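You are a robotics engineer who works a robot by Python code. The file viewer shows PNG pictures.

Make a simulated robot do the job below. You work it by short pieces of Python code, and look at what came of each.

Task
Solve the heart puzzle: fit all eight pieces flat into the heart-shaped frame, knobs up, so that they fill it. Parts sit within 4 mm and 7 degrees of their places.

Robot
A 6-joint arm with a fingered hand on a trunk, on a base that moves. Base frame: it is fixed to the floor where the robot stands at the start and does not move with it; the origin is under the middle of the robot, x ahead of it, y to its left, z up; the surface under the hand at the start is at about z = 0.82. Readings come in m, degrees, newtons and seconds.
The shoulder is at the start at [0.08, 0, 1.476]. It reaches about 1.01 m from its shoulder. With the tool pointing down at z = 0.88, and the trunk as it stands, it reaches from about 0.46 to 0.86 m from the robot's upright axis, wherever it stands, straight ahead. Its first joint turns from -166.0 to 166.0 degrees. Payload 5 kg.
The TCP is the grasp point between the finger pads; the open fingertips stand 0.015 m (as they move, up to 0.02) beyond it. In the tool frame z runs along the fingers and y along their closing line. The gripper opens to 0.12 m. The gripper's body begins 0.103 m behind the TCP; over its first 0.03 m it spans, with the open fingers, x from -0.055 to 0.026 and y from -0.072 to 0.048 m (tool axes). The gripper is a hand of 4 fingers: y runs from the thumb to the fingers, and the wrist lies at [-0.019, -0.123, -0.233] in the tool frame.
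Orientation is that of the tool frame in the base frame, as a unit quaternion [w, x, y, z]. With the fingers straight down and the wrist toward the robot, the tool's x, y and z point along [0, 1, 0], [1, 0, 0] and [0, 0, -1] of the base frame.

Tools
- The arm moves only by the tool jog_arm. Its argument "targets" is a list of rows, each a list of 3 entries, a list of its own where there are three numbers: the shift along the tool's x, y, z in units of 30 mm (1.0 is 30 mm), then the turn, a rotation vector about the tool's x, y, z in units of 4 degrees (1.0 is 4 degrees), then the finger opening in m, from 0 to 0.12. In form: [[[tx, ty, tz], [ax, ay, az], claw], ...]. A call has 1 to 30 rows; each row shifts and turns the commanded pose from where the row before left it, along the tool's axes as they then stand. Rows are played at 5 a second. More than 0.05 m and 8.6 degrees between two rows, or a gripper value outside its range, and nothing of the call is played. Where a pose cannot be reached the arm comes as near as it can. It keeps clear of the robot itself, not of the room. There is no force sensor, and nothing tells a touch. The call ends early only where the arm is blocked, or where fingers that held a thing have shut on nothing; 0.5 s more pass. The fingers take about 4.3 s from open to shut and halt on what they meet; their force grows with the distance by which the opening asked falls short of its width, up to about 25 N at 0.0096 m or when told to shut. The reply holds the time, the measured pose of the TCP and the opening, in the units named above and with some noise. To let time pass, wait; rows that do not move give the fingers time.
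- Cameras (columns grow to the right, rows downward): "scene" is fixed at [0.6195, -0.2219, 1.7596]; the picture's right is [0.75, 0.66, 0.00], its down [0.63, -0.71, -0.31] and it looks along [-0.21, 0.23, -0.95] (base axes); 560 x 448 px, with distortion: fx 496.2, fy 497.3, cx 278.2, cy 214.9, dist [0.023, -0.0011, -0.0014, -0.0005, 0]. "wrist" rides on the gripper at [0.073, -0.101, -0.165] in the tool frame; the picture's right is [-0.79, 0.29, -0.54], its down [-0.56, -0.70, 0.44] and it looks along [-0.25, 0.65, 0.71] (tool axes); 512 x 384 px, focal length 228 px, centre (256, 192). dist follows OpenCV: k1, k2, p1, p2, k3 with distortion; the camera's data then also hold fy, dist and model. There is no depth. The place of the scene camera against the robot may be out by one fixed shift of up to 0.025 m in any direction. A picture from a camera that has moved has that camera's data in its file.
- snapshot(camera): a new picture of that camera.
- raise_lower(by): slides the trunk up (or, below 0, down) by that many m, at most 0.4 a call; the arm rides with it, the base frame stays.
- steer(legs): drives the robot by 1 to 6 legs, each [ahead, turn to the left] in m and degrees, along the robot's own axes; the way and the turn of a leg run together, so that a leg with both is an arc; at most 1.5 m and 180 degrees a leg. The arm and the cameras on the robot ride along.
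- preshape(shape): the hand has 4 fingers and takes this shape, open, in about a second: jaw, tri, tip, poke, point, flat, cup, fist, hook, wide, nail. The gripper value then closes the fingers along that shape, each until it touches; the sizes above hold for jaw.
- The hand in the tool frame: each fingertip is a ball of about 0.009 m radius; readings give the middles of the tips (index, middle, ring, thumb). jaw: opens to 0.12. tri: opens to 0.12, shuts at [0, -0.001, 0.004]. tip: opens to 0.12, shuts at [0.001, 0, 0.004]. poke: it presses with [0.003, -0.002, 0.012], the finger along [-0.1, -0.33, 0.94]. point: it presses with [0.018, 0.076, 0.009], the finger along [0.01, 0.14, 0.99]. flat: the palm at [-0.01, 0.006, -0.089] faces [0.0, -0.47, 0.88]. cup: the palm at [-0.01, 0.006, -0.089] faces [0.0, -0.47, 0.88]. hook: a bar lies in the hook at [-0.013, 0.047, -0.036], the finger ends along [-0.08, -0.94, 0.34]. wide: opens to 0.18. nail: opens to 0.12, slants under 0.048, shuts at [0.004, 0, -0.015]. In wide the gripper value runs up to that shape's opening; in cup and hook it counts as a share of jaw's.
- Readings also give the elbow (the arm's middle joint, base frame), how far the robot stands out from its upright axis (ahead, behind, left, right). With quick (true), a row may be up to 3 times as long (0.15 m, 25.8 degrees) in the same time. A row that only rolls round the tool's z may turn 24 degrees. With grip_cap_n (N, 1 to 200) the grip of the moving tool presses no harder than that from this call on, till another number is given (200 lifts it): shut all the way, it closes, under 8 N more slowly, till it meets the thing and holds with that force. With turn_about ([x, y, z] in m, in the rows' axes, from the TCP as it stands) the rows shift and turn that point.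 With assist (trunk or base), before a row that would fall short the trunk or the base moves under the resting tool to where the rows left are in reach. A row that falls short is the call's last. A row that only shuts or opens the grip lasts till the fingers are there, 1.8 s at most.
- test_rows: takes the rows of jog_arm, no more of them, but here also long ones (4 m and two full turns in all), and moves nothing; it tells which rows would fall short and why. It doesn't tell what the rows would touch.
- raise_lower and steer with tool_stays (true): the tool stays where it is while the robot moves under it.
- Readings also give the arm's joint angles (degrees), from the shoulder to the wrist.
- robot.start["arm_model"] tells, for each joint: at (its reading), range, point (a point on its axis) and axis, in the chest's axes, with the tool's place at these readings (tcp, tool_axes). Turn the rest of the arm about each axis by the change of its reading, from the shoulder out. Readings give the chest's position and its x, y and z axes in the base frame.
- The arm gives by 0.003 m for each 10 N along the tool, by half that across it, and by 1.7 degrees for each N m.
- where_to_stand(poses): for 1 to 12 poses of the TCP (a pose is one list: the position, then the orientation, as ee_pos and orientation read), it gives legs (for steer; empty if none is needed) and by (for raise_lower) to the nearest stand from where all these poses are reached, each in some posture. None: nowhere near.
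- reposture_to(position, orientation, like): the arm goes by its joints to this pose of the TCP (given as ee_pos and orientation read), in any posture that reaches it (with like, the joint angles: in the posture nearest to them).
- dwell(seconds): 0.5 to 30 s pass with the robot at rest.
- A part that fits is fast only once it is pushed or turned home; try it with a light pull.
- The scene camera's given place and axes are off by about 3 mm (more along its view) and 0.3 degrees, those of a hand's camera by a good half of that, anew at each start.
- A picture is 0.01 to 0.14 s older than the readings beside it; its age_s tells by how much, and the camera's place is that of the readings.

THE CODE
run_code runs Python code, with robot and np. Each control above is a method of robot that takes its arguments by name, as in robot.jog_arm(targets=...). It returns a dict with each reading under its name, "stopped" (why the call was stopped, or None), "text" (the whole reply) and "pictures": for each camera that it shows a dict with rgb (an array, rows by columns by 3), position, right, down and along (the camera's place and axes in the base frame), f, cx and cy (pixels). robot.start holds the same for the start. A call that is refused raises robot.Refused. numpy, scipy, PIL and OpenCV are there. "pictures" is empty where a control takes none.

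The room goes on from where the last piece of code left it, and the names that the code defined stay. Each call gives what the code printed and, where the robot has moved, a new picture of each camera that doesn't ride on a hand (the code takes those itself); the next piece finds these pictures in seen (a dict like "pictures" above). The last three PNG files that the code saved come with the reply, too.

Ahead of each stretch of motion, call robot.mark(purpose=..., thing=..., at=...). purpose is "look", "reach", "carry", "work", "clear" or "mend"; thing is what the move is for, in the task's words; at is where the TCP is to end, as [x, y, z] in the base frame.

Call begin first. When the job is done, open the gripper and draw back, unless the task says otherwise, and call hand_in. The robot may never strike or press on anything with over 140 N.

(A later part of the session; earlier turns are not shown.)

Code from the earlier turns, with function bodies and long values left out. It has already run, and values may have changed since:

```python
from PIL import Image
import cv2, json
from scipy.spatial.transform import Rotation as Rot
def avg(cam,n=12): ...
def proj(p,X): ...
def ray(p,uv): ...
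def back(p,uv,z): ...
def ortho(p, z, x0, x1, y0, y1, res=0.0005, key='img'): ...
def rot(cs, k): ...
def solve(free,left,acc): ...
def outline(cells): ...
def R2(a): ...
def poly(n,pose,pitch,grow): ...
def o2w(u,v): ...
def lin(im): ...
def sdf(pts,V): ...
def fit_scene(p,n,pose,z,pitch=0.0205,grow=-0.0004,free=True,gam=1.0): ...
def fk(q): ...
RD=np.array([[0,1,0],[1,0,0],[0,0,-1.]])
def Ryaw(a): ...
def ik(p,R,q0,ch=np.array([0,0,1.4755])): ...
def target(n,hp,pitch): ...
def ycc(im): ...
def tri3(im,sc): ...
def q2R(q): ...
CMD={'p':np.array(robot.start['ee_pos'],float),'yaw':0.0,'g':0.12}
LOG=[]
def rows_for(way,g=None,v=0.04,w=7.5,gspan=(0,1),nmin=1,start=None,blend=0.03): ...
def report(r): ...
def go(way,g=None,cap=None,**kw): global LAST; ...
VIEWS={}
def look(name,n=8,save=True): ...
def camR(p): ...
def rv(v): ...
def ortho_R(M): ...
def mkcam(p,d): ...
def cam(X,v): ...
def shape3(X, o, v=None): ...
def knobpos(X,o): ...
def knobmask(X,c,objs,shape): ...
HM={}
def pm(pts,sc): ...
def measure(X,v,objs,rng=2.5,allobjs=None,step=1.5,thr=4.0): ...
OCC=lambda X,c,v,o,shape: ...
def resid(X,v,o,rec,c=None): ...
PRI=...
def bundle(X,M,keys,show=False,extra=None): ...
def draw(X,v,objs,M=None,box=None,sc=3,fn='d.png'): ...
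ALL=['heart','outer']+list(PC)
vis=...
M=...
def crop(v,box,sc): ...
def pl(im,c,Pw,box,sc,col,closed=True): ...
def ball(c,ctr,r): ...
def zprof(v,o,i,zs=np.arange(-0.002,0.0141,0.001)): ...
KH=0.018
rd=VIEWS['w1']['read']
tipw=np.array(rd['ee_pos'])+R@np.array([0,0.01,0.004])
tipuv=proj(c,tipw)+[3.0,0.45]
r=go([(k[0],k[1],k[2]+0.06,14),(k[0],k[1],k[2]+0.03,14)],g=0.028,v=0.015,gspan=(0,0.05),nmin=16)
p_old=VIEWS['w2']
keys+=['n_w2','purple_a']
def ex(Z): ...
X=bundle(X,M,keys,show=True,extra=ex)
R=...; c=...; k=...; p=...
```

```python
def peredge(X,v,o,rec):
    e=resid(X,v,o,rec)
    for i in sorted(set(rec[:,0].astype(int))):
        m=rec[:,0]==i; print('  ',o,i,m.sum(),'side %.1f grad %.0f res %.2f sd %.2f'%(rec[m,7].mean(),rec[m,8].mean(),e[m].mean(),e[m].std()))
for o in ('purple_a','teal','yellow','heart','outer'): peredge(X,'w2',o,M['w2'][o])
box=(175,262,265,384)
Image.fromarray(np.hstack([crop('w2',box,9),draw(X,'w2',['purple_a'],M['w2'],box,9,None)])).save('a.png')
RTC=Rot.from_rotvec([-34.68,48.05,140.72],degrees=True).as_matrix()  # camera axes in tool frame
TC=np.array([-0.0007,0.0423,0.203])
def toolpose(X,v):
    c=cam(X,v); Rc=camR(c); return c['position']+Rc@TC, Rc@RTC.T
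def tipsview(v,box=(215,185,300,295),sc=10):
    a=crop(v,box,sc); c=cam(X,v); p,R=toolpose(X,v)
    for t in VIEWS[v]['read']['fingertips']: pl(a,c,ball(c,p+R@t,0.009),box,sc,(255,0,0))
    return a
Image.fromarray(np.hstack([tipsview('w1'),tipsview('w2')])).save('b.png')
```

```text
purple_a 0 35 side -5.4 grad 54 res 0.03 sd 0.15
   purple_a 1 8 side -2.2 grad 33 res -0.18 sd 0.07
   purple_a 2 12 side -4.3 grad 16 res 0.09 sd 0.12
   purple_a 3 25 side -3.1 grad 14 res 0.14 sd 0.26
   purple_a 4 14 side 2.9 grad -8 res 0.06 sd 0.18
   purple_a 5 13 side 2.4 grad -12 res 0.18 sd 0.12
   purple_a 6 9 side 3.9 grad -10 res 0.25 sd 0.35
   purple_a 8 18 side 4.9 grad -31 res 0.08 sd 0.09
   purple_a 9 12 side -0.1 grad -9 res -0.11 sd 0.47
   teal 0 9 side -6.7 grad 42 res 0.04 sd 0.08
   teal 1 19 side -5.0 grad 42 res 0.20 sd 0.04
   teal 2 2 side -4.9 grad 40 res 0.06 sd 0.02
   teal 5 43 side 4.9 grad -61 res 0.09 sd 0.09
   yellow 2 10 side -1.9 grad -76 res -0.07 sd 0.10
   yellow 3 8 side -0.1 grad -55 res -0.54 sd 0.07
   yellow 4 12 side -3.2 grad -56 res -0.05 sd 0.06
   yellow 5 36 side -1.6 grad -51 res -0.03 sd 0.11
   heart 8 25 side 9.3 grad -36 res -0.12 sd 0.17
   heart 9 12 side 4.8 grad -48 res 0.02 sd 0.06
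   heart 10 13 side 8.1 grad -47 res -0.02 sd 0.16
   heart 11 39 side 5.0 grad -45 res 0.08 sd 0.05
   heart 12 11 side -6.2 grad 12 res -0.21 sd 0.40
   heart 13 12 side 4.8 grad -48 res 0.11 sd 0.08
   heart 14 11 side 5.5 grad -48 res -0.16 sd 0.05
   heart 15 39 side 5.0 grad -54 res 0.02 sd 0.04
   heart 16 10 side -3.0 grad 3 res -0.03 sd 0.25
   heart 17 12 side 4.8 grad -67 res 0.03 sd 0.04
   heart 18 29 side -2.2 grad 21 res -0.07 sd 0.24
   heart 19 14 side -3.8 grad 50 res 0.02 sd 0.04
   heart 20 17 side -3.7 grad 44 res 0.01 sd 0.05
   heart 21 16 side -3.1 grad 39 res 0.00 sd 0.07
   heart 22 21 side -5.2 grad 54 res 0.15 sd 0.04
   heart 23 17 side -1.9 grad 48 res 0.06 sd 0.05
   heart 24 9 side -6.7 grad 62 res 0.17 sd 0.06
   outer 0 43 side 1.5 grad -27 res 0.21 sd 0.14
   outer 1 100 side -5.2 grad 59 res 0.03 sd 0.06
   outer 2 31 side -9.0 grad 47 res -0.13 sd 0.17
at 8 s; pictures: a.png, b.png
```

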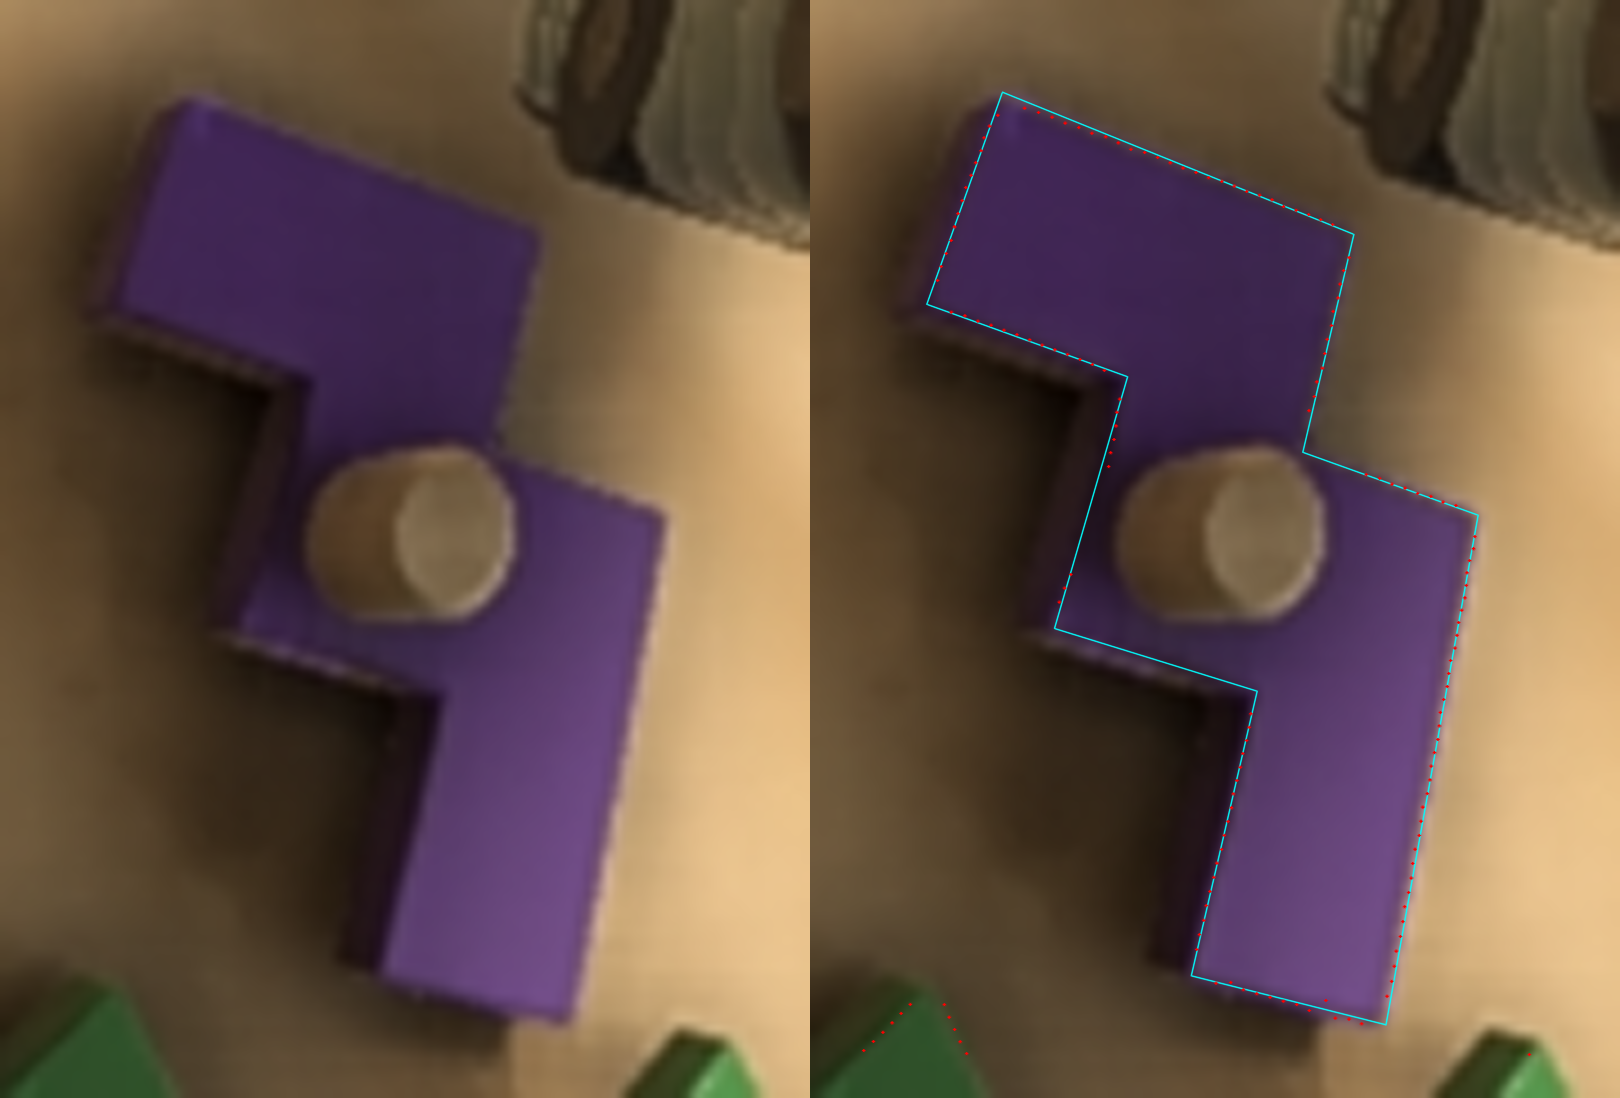

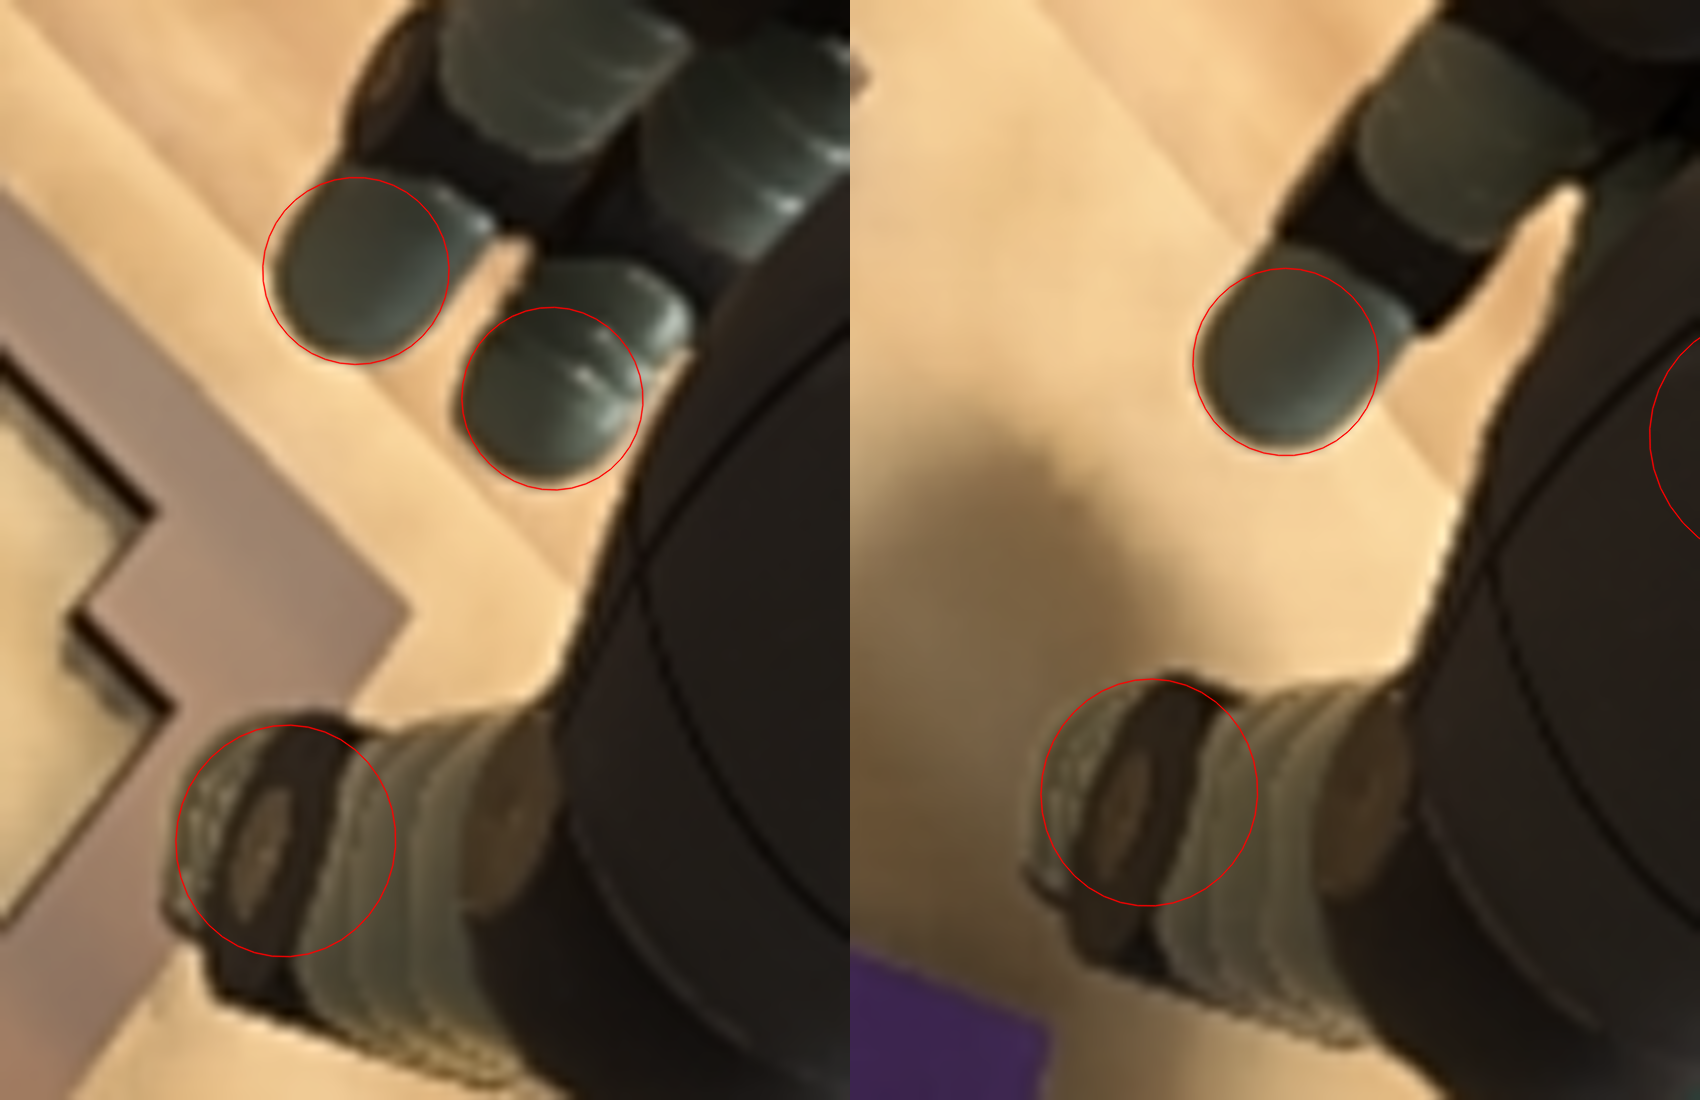

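```python
for v in ('s0','w0','w1'): M[v].pop('purple',None); vis[v]=[o for o in vis[v] if o!='purple']
X['purple']=X['purple_a'][:3].copy(); M['w2']['purple']=M['w2'].pop('purple_a'); keys.remove('purple_a'); vis['w2']=[o.split('_')[0] for o in vis['w2']]
X=bundle(X,M,keys,extra=ex); X['zi']=X['zf']+0.003
TC=np.array([-0.001,0.0421,0.203])
def tool_err(v):
    p,R=toolpose(X,v); cm=VIEWS[v]['cmd']; e=p-cm['p']; a=Rot.from_matrix(R@Ryaw(cm['yaw']).T).as_rotvec(degrees=True)
    print(v,'seen tcp',np.round(p*1000,1),'seen-cmd',np.round(e*1000,2),np.round(a,2),'seen-read',np.round((p-VIEWS[v]['read']['ee_pos'])*1000,2)); return e
for v in ('w0','w1','w2'): e=tool_err(v)
k=knobpos(X,'purple'); print(k,np.degrees(X['purple'][2]),X['zf'])
GH=0.0165
yaw=14; t=k+[0,0,GH]-Ryaw(yaw)@[0.0005,-0.0003,0]-e
robot.mark(purpose='reach',thing='purple piece',at=[float(x) for x in t])
c0=CMD['p']
r=go([(c0[0]-0.008,c0[1]-0.003,0.884,yaw),(t[0],t[1],0.886,yaw),(t[0],t[1],t[2]+0.003,yaw)],v=0.018,blend=0.012)
p=look('w3')
```

```text
w0 seen tcp [ 493.   336.2 1063. ] seen-cmd [0.32 1.3  1.34] [ 0.   -0.    0.04] seen-read [0.32 1.3  1.34]
w1 seen tcp [604.4  85.4 964.6] seen-cmd [-0.56  0.42 -0.39] [ 0.28 -0.02 -0.15] seen-read [ 0.24 -0.48  1.01]
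w2 seen tcp [653.7 -15.5 869.9] seen-cmd [-0.05  0.62 -1.03] [ 0.09  0.17 -0.1 ] seen-read [ 0.38 -0.71  0.88]
[ 0.59117827 -0.03592478  0.84126342] 20.842325283678715 [0.84492725]
t 10.1 stop None cmd [ 0.5916 -0.037   0.8618] 14.0 err mm [-0.8 -0.  -1.6] deg [ 0.07  0.09 -0.19] gap 0.0287 chest [0.0001, -0.0003, 1.4755]
  tips [[0.0008, 0.0225, 0.0049], [-0.0113, -0.0036, -0.0554], [-0.0329, -0.0082, -0.0669], [0.0002, -0.0235, 0.0029]] q [12.2, 3.6, 0.0, 96.6, 16.7, -67.0, -27.9]
at 10 s; pictures: scene, w.png
```

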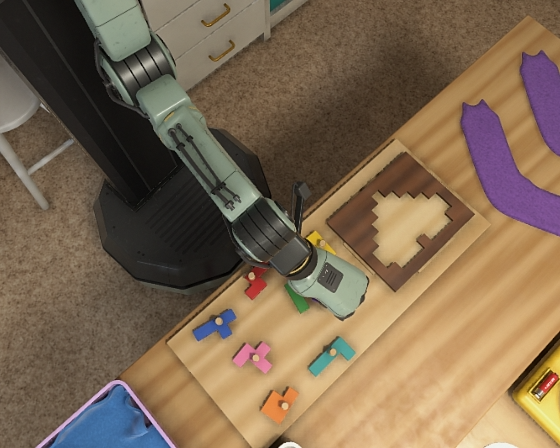

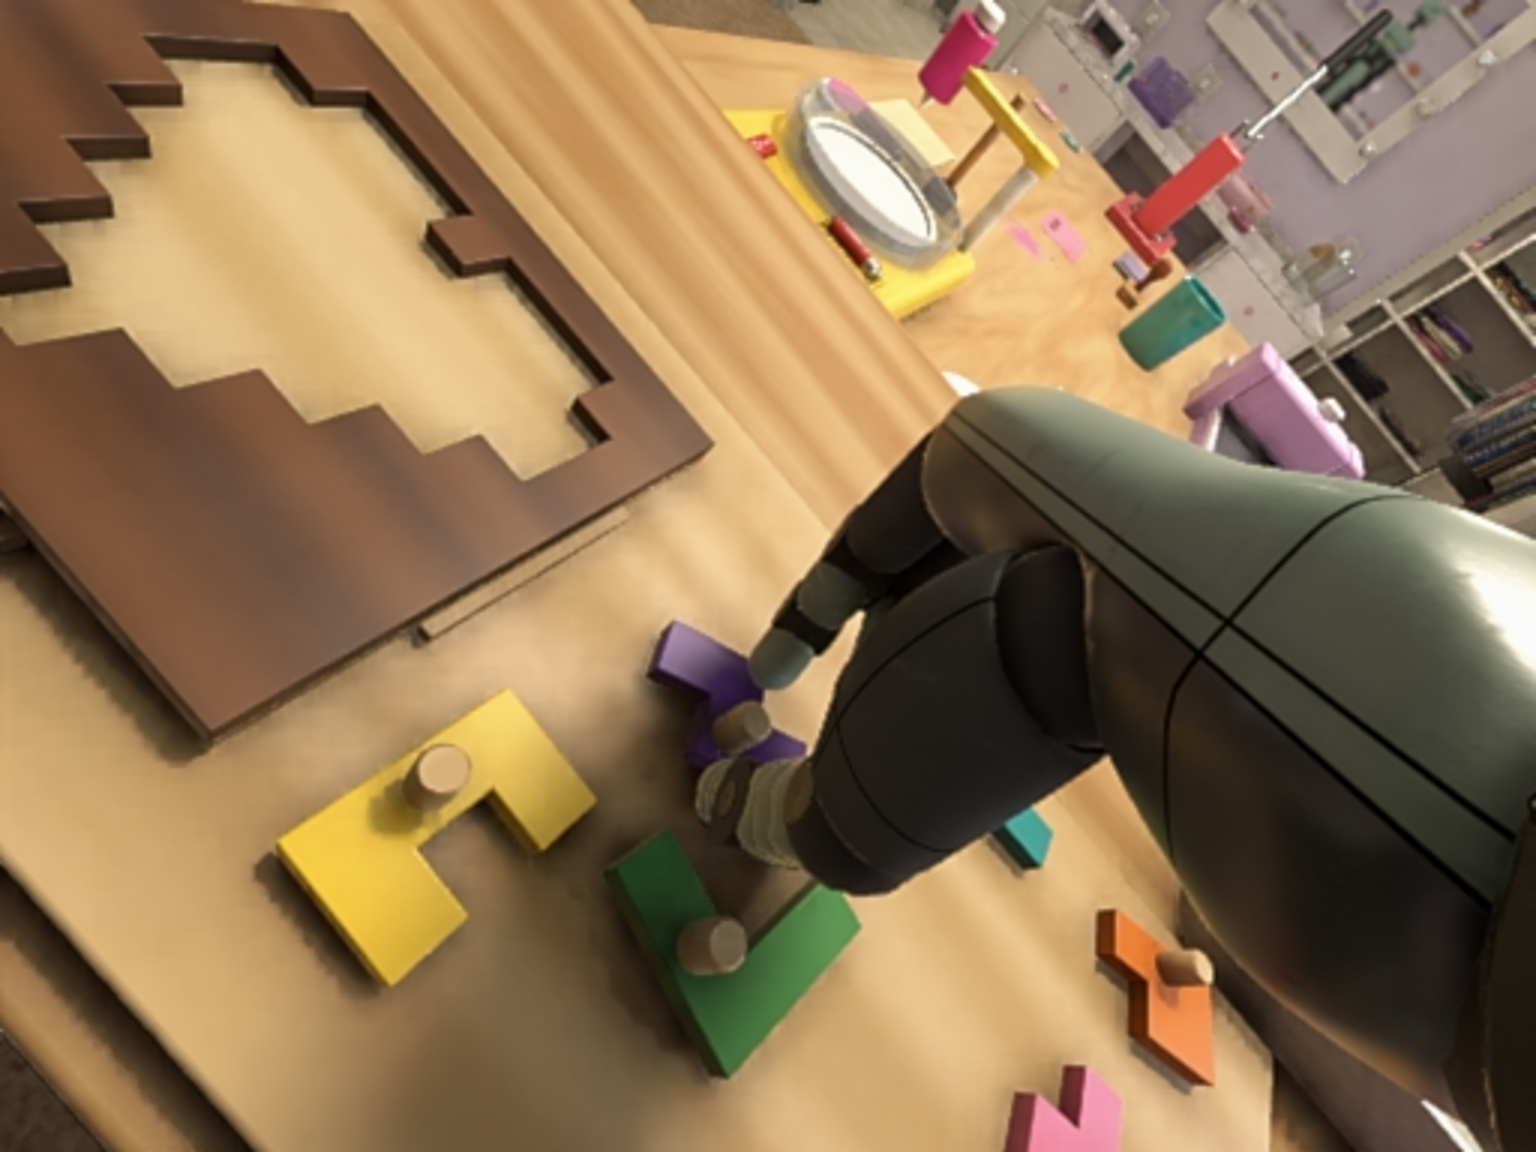

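```python
X['rho']=np.array([0.0005,0.0002]); PRI['rho']=[.001,.001]
def resid(X,v,o,rec,c=None):
    c=c or cam(X,v); V=shape3(X,o); i=rec[:,0].astype(int); A=V[i]; B=np.roll(V,-1,0)[i]
    Pw=A+rec[:,1:2]*(B-A); d=B-A; n=np.c_[d[:,1],-d[:,0],0*d[:,0]]; n/=np.linalg.norm(n,axis=1)[:,None]
    w=c['position']-Pw; wn=(w*n).sum(1)
    al=np.where(wn<0,np.minimum(np.arctan2(w[:,2],-wn),1.15),0.95)
    rho=X['rho'][1 if o in('heart','outer') else 0]
    Pw=Pw+rho*((np.sin(al)-1)[:,None]*n+(np.cos(al)-1)[:,None]*np.array([0,0,1.]))
    e=((proj(c,Pw)-rec[:,2:4])*rec[:,4:6]).sum(1)
    return e+X['bias'][0 if v[0]=='s' else 1]*np.sign(rec[:,8])
E0=np.array([-0.0002,0.0005,-0.0008])
def init_view(v):
    # start the camera from the commanded pose and the reading
    p=VIEWS[v]; R=Ryaw(p['cmd']['yaw'])
    if 'R' in p['cmd']: R=p['cmd']['R']
    tp=0.5*(p['cmd']['p']+E0)+0.5*(np.array(p['read']['ee_pos'])+[0.0003,-0.0002,0.001])
    Rc=rv(np.radians([0.15,0.08,-0.1]))@R@RTC; pos=tp-Rc@TC; Rg=ortho_R(camR(p))
    X['n_'+v]=np.r_[Rg.T@(pos-p['position']),Rot.from_matrix(Rg.T@Rc).as_rotvec()]-X['mount']
def fit_view(v,objs,free=(),rngs=(3,2,1.25,1.25),init=True,extra=None,allobjs=None):
    global X
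    if init: init_view(v)
    vis[v]=objs
    for j,rg in enumerate(rngs):
        M[v]=measure(X,v,objs,rng=rg,allobjs=allobjs); X=bundle(X,{v:M[v]},['n_'+v]+list(free),extra=extra,show=j==len(rngs)-1)
    print(v,{o:(len(r),round(float(np.std(resid(X,v,o,r))),2)) for o,r in M[v].items()})
HOPEN=HM['w2']; HM['w3']=HOPEN
fit_view('w3',['heart','outer','yellow','green','purple','teal','orange','pink'])
keys+=['n_w3','rho']
X=bundle(X,M,keys,show=True,extra=ex); X['zi']=X['zf']+0.003
for v in M: print(v,{o:(len(r),round(float(np.std(resid(X,v,o,r))),2)) for o,r in M[v].items()})
for v in ('w1','w2','w3'): e=tool_err(v)
p,R=toolpose(X,'w3'); print('knob base in tool',np.round(R.T@(knobpos(X,'purple')-p)*1000,2))
draw(X,'w3',vis['w3'],M['w3'],box=(80,180,300,370),sc=6,fn='a.png');
```

```text
n_w3 [-0.2  -0.32  0.5  -1.57  0.35  1.14] +- [0.08 0.08 0.04 0.34 0.36 0.14]
w3 {'heart': (392, 0.15), 'outer': (228, 0.17), 'yellow': (179, 0.21), 'green': (114, 0.29), 'purple': (42, 0.32), 'teal': (17, 0.19), 'orange': (65, 0.16), 'pink': (44, 0.34)}
pitch [20.] +- [0.01]
gh [-0.03] +- [0.1]
gp [-0.33] +- [0.07]
zf [845.3] +- [1.86]
zp [841.98] +- [1.85]
outer [ 89.89 110.06] +- [0.12 0.12]
scene [ 1.27  7.21 12.45  6.94  1.41 -1.39] +- [2.93 3.11 2.16 2.71 2.67 2.29]
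mount [ 0.04  0.04 -0.45 -0.23 -2.8   1.01] +- [1.74 1.7  1.73 1.6  1.61 1.9 ]
heart [ 601.39  156.62 -103.17] +- [1.72 1.72 2.25]
bias [  19.17 -141.35] +- [50.42 22.4 ]
n_w0 [-0.12  0.11  0.36  0.12  0.83  0.17] +- [0.58 0.68 0.62 1.6  1.5  1.36]
n_w1 [-1.04 -0.14 -0.17  1.63 -0.84 -0.48] +- [0.45 0.47 0.44 1.41 1.36 1.28]
yellow [ 522.47   16.56 -145.93] +- [1.75 1.75 2.61]
green [ 537.44  -62.85 -318.09] +- [1.79 1.75 2.92]
red [ 464.42 -115.87  -33.24] +- [ 2.04  1.82 21.24]
blue [ 475.78 -214.52 -298.11] +- [ 2.14  1.85 21.15]
pink [ 567.38 -216.95   29.89] +- [1.91 1.77 6.72]
teal [ 660.67 -120.35  -90.72] +- [1.83 1.75 3.27]
orange [ 655.45 -241.1   138.16] +- [1.94 1.77 5.63]
purple [590.92 -36.01 361.69] +- [1.77 1.73 2.94]
n_w2 [ 1.36  0.22 -0.45 -0.85 -1.95 -0.05] +- [0.45 0.48 0.45 1.39 1.39 1.26]
n_w3 [-0.2  -0.19  0.16 -1.02  0.39  0.93] +- [0.46 0.46 0.46 1.35 1.31 1.26]
rho [1.67 0.75] +- [0.41 0.55]
s0 {'heart': (80, 0.13), 'outer': (194, 0.28), 'yellow': (24, 0.1), 'green': (27, 0.23), 'red': (24, 0.09), 'blue': (27, 0.19), 'pink': (41, 0.17), 'teal': (31, 0.17), 'orange': (31, 0.61)}
w0 {'heart': (21, 0.2), 'outer': (71, 0.09), 'yellow': (34, 0.12), 'green': (33, 0.11), 'pink': (17, 0.33), 'teal': (21, 0.11), 'orange': (11, 0.16)}
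w1 {'heart': (212, 0.14), 'outer': (260, 0.09), 'yellow': (63, 0.1), 'green': (36, 0.14), 'teal': (57, 0.09), 'orange': (21, 0.1)}
w2 {'heart': (307, 0.16), 'outer': (174, 0.14), 'yellow': (66, 0.15), 'teal': (73, 0.07), 'green': (12, 0.17), 'orange': (14, 0.08), 'purple': (146, 0.22)}
w3 {'heart': (392, 0.15), 'outer': (228, 0.15), 'yellow': (179, 0.14), 'green': (114, 0.17), 'purple': (42, 0.22), 'teal': (17, 0.16), 'orange': (65, 0.12), 'pink': (44, 0.24)}
w1 seen tcp [604.3  85.4 964.5] seen-cmd [-0.75  0.4  -0.51] [ 0.28  0.06 -0.14] seen-read [ 0.05 -0.5   0.89]
w2 seen tcp [653.4 -15.5 869.8] seen-cmd [-0.33  0.58 -1.14] [ 0.12  0.32 -0.08] seen-read [ 0.1  -0.75  0.76]
w3 seen tcp [591.  -36.8 861.2] seen-cmd [-0.59  0.2  -0.56] [ 0.14  0.09 -0.12] seen-read [0.25 0.25 1.03]
knob base in tool [ 0.7   0.08 19.25]
at 10 s; pictures: a.png
```

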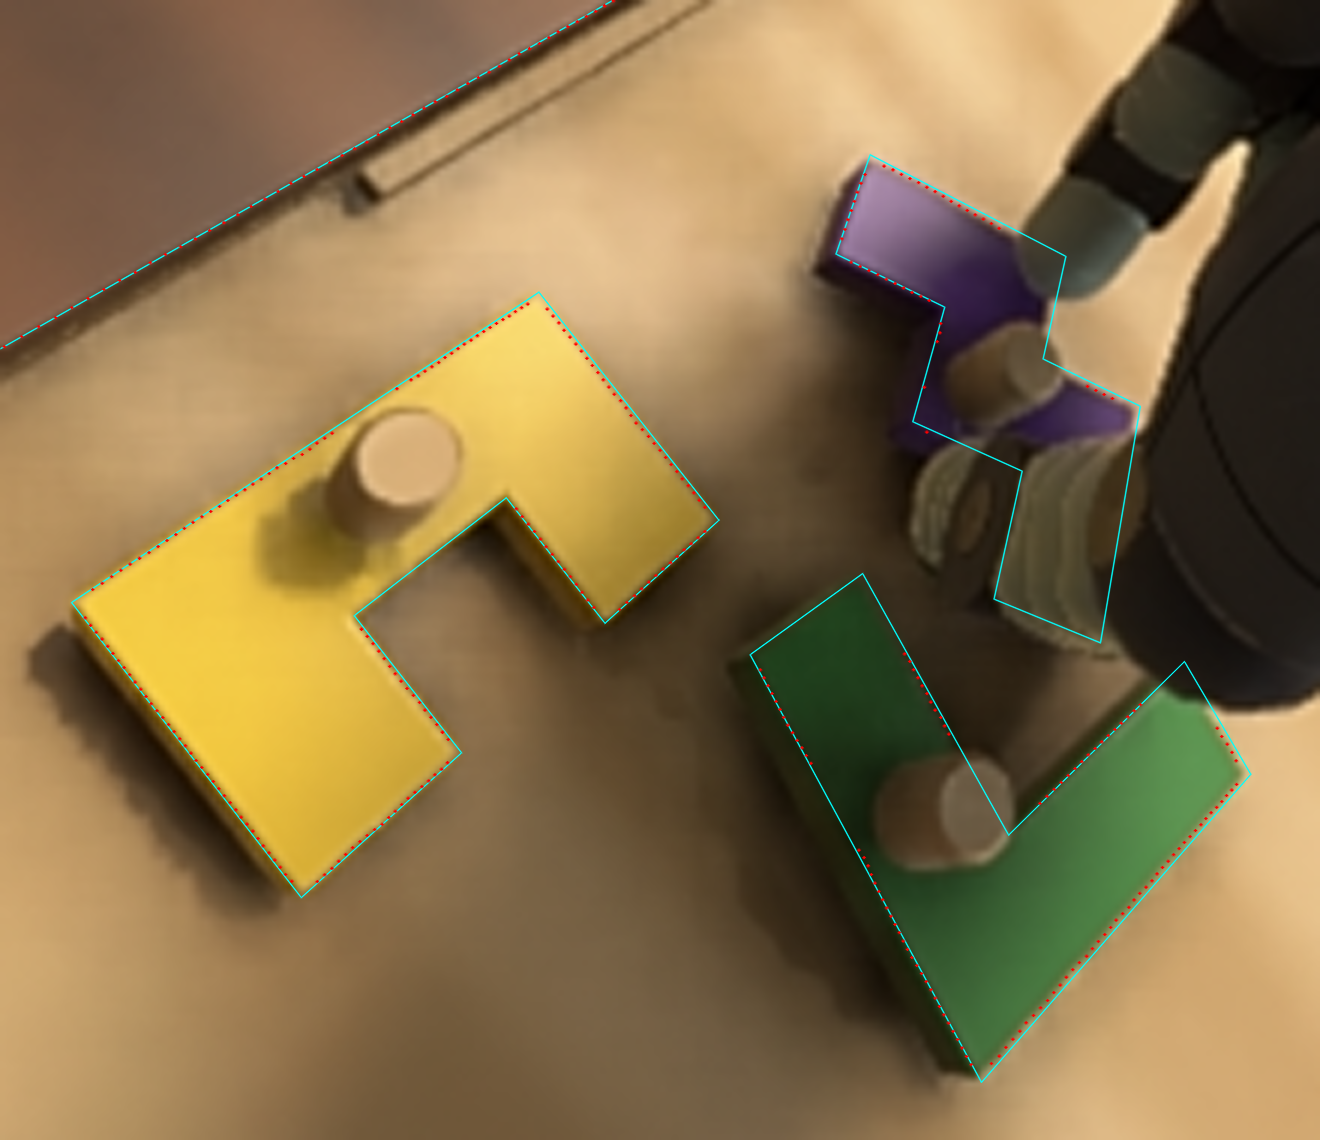

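```python
def play(rows,Qend,g1,cap=None):
    global LAST
    assert len(rows)<=30,len(rows)
    a={} if cap is None else {'grip_cap_n':cap}
    r=robot.jog_arm(targets=rows,**a)
    CMD.update(p=np.array(Qend[:3],float),yaw=float(Qend[3]),g=g1); LAST=r; LOG.append((dict(CMD),{k:v for k,v in r.items() if k!='pictures'})); report(r); return r
Z3=[0.,0.,0.]
def grasp(v,n,cap=8):
    p,R=toolpose(X,v); d=knobpos(X,n)-(p+R@[0.0005,-0.0003,GH]); print('corr',np.round(d*1000,2))
    rows,Q,_=rows_for([(*(CMD['p']+d),CMD['yaw'])],v=0.01)
    return play(rows+[[Z3,Z3,0.0]],Q[-1],0.0,cap)
r=grasp('w3','purple'); print(r['text'])
p=look('w4',save=False)
Image.fromarray(np.hstack([crop('w3',(200,185,290,300),9),crop('w4',(200,185,290,300),9)])).save('a.png')
```

```text
corr [ 0.32  0.29 -2.74]
t 12.0 stop None cmd [ 0.592  -0.0367  0.859 ] 14.0 err mm [-0.4 -0.6 -0.9] deg [ 0.16  0.02 -0.19] gap 0.0112 chest [-0.0003, -0.0002, 1.4755]
  tips [[0.0032, 0.013, 0.0049], [-0.0111, -0.0039, -0.0607], [-0.0327, -0.0077, -0.0711], [-0.0002, -0.0125, 0.0025]] q [12.2, 3.5, 0.0, 96.2, 16.7, -66.6, -28.0]
clock: 12.0
ee_pos: [0.5916, -0.0373, 0.8581]
orientation: [-0.001, 0.617, 0.787, 0.001]
finger_gap: 0.0112
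shape: tip
fingertips: [[0.0032, 0.013, 0.0049], [-0.0111, -0.0039, -0.0607], [-0.0327, -0.0077, -0.0711], [-0.0002, -0.0125, 0.0025]]
joint angles: [12.2, 3.5, 0.0, 96.2, 16.7, -66.6, -28.0]
elbow: [0.1434, -0.0115, 1.0723]
joints allow a turn about the tool's z of: [180.0, -150.0]
trunk travel left (down, up): [-0.755, 0.085]
robot x, y, heading: [0.0001, -0.0027, -0.0]
stands out: [0.646, 0.296, 0.338, 0.338]
chest position: [-0.0003, -0.0002, 1.4755]
chest axes: [[1.0, 0.0, 0.0], [0.0, 1.0, 0.0], [0.0, 0.0, 1.0]]
at 12 s; pictures: scene, a.png
```

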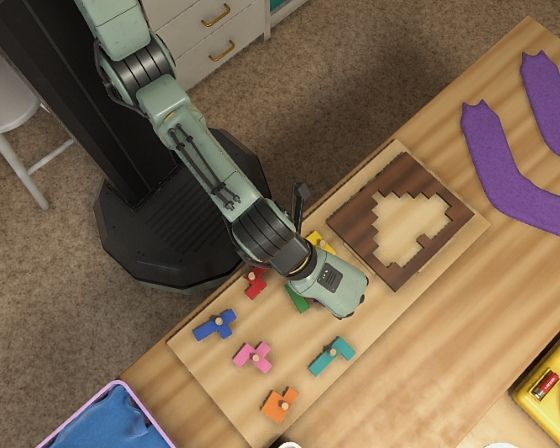

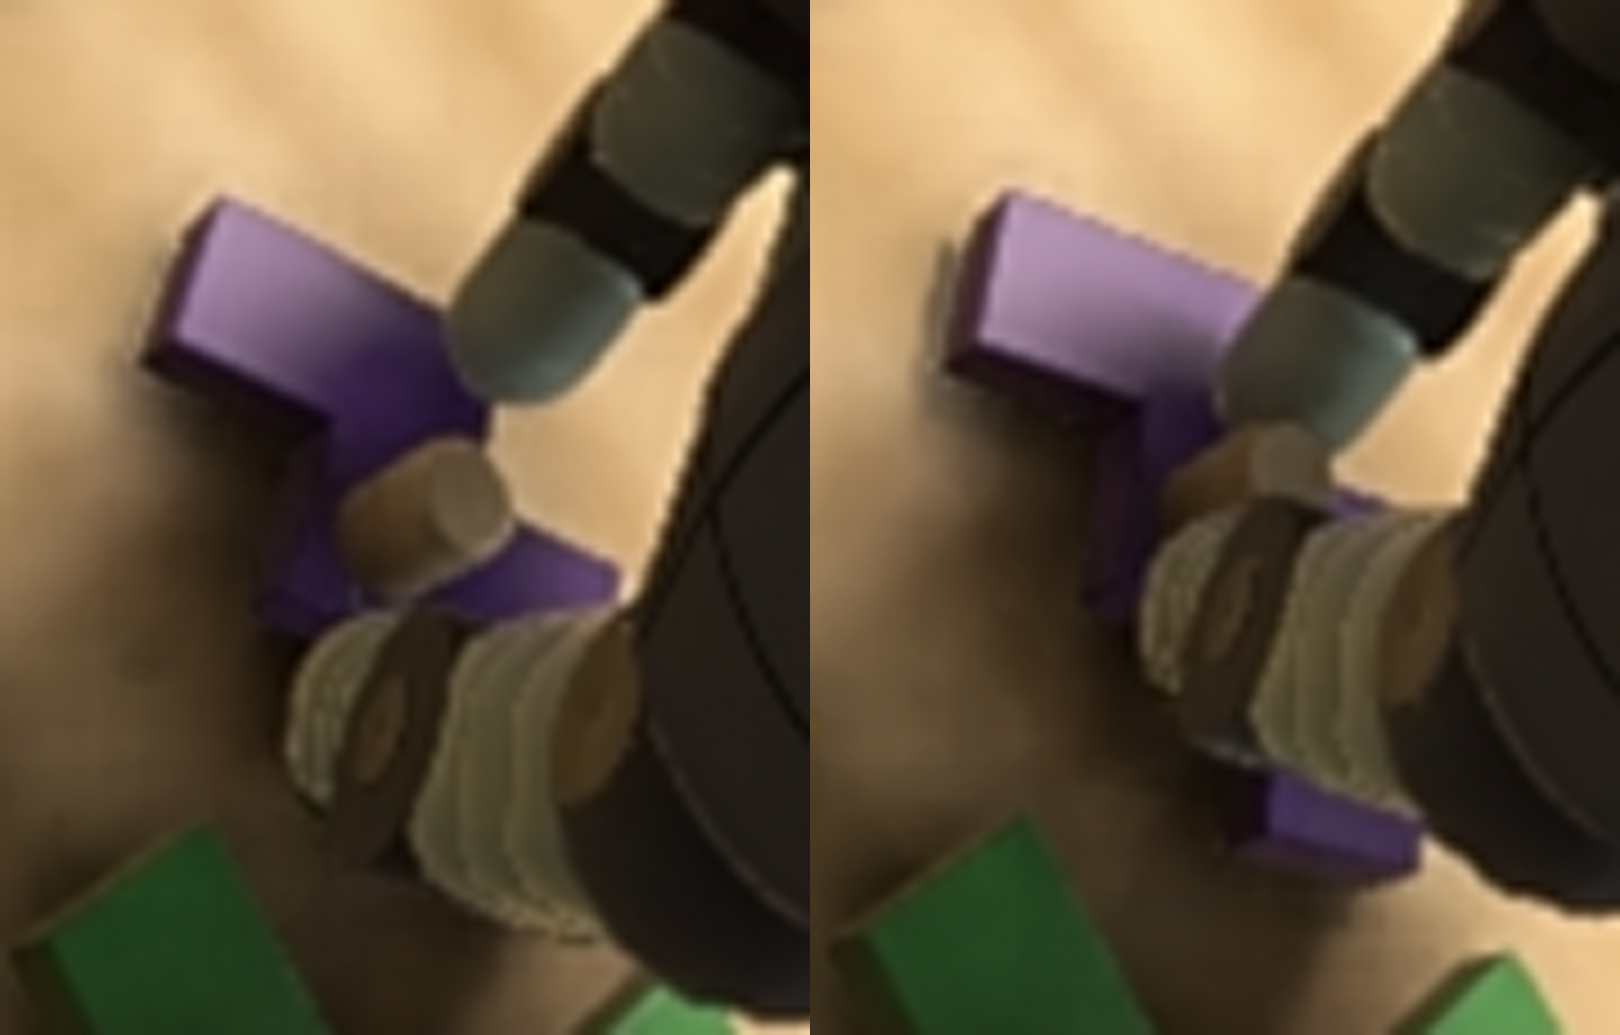

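```python
def cpt(pts,x0=200,y0=185,ox=810,sc=9): return [((x-ox)/sc*3+x0*3-1.5,y/sc*3+y0*3-1.5) for x,y in pts]
def pm(pts,sc,dil=5):
    m=np.zeros((384,512),np.uint8); cv2.fillPoly(m,[np.round(np.array(pts)/sc).astype(np.int32)],1); return cv2.dilate(m,cv2.getStructuringElement(cv2.MORPH_ELLIPSE,(dil,dil)))
HSHUT=pm(cpt([(1218,420),(1220,360),(1285,265),(1370,130),(1470,0)])+[(980,385),(1536,530),(1536,1152),(1470,1152),(1300,1030),(1180,890),(1105,760)]+cpt([(1620,915),(1520,900),(1420,820),(1260,770),(1195,745),(1145,670),(1142,590),(1190,520),(1300,495),(1450,510),(1500,400),(1410,365),(1340,455)]),3)
HM['w4']=HSHUT
E0=np.array([-0.0005,0.0004,-0.0007])
X['purple_g']=np.r_[X['purple'],X['zp'],0,0]; X['purple_g'][2]+=np.radians(4)
def flat(o,z,sz=0.0001,st=0.002): return lambda Z: np.r_[(Z[o][3]-z)/sz,Z[o][4:]/st]
fit_view('w4',['heart','outer','yellow','green','purple_g','teal','orange','pink'],['purple_g'],extra=flat('purple_g',X['zp'][0]))
tool_err('w4')
def inhand(v,o):
    p,R=toolpose(X,v); x=X[o]; Rp=rv([x[4],x[5],0])@rv([0,0,x[2]]); t=R.T@(knobpos(X,o)-p); Rr=R.T@Rp
    print(o,'in tool',np.round(t*1000,2),'normal',np.round(np.degrees(Rr[:2,2]),2),'yaw',round(np.degrees(np.arctan2((RD@Rr)[1,0],(RD@Rr)[0,0])),2)); return t,Rr
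IH=inhand('w4','purple_g'); peredge(X,'w4','purple_g',M['w4']['purple_g'])
Z=bundle(X,{'w4':M['w4']},['purple_g'],show=True)
Image.fromarray(np.hstack([draw(X,'w4',['purple_g'],M['w4'],(200,185,290,300),9,None),tipsview('w4',(200,185,290,300),9)])).save('a.png')
```

```text
n_w4 [-1.36  1.08  1.34  0.54 -1.23 -0.73] +- [0.08 0.07 0.03 0.32 0.34 0.13]
purple_g [ 5.9250e+02 -3.5600e+01  4.8309e+02  8.4198e+02 -6.0000e-02  1.4000e-01] +- [0.12 0.13 4.32 0.1  1.99 1.97]
w4 {'heart': (400, 0.15), 'outer': (226, 0.12), 'yellow': (187, 0.15), 'green': (129, 0.13), 'purple_g': (50, 0.15), 'teal': (27, 0.13), 'orange': (68, 0.16), 'pink': (46, 0.21)}
w4 seen tcp [590.9 -36.9 858.9] seen-cmd [-1.04 -0.28 -0.15] [ 0.09  0.01 -0.15] seen-read [-0.68  0.36  0.79]
purple_g in tool [ 0.89  1.85 16.92] normal [0.1  0.02] yaw 13.83
   purple_g 3 17 side -4.7 grad 36 res 0.03 sd 0.09
   purple_g 4 9 side 3.2 grad -65 res 0.03 sd 0.12
   purple_g 5 10 side 4.4 grad -51 res -0.00 sd 0.04
   purple_g 6 4 side 4.0 grad -10 res 0.18 sd 0.26
   purple_g 8 1 side 4.9 grad -26 res -0.19 sd 0.00
   purple_g 9 9 side 2.9 grad -12 res 0.12 sd 0.21
purple_g [592.79 -35.64 485.5  841.4    9.55   3.38] +- [ 0.51  0.17 21.77  0.9  44.63 24.03]
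at 12 s; pictures: a.png
```

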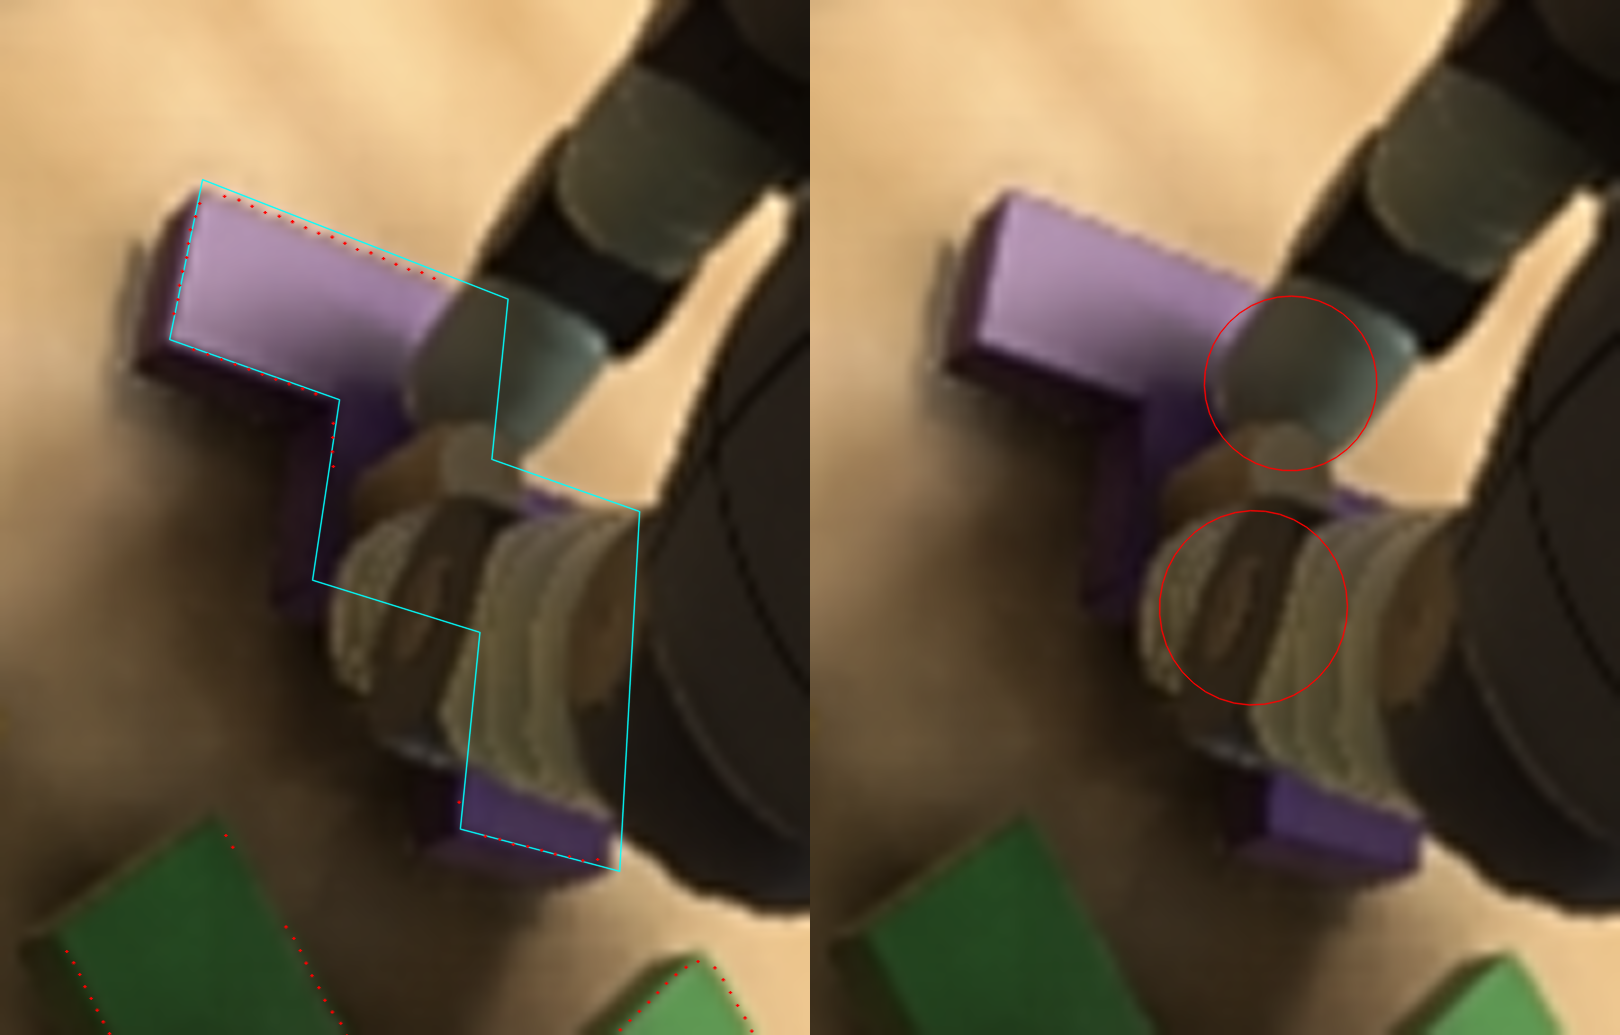

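```python
def goal(n,off=(0,0),dth=0):
    t=target(n,X['heart'],X['pitch'][0]); t[:2]+=R2(X['heart'][2])@np.array(off)/1000; t[2]+=np.radians(dth); return t
def wrap(a): return (a+180)%360-180
def hand_for(g,ztop,ih,e=None):
    t,Rr=ih; rel=np.degrees(np.arctan2((RD@Rr)[1,0],(RD@Rr)[0,0])); yaw=wrap(np.degrees(g[2])-rel)
    return np.array([g[0],g[1],ztop])-Ryaw(yaw)@t-(E0 if e is None else e),yaw+0.13
def from_hand(v,o,ih):
    p,R=toolpose(X,v); t=p+R@ih[0]; Rp=R@ih[1]; nz=Rp[:,2]; tilt=np.cross([0,0,1],nz); Rz=rv(-tilt)@Rp
    X[o]=np.array([t[0],t[1],np.arctan2(Rz[1,0],Rz[0,0]),t[2],tilt[0],tilt[1]])
ZC=0.905
hp,hy=hand_for(goal('purple',(0.6,0)),X['zf'][0]+0.012,IH); print(hp,hy)
robot.mark(purpose='carry',thing='purple piece',at=[float(hp[0]),float(hp[1]),float(hp[2]-0.009)])
c0=CMD['p']; y0=CMD['yaw']
r=go([(c0[0],c0[1],ZC,y0),(hp[0],hp[1],ZC,hy),(*hp,hy)],v=0.022,blend=0.015)
p=look('w5')
Image.fromarray(np.hstack([crop('w4',(200,185,290,300),9),crop('w5',(200,185,290,300),9)])).save('a.png')
```

```text
[0.56271643 0.17995647 0.87491623] -19.61521235186512
t 16.1 stop None cmd [0.5627 0.18   0.8749] -19.62 err mm [-0.9 -0.3 -1.6] deg [ 0.19  0.13 -0.02] gap 0.0126 chest [-0.0002, -0.0001, 1.4755]
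  tips [[0.0036, 0.0137, 0.0039], [-0.0112, -0.003, -0.0689], [-0.0328, -0.0052, -0.0777], [0.0012, -0.0134, 0.0028]] q [-29.3, 4.8, 0.0, 97.2, -27.6, -77.3, 49.1]
at 16 s; pictures: scene, w.png, a.png
```

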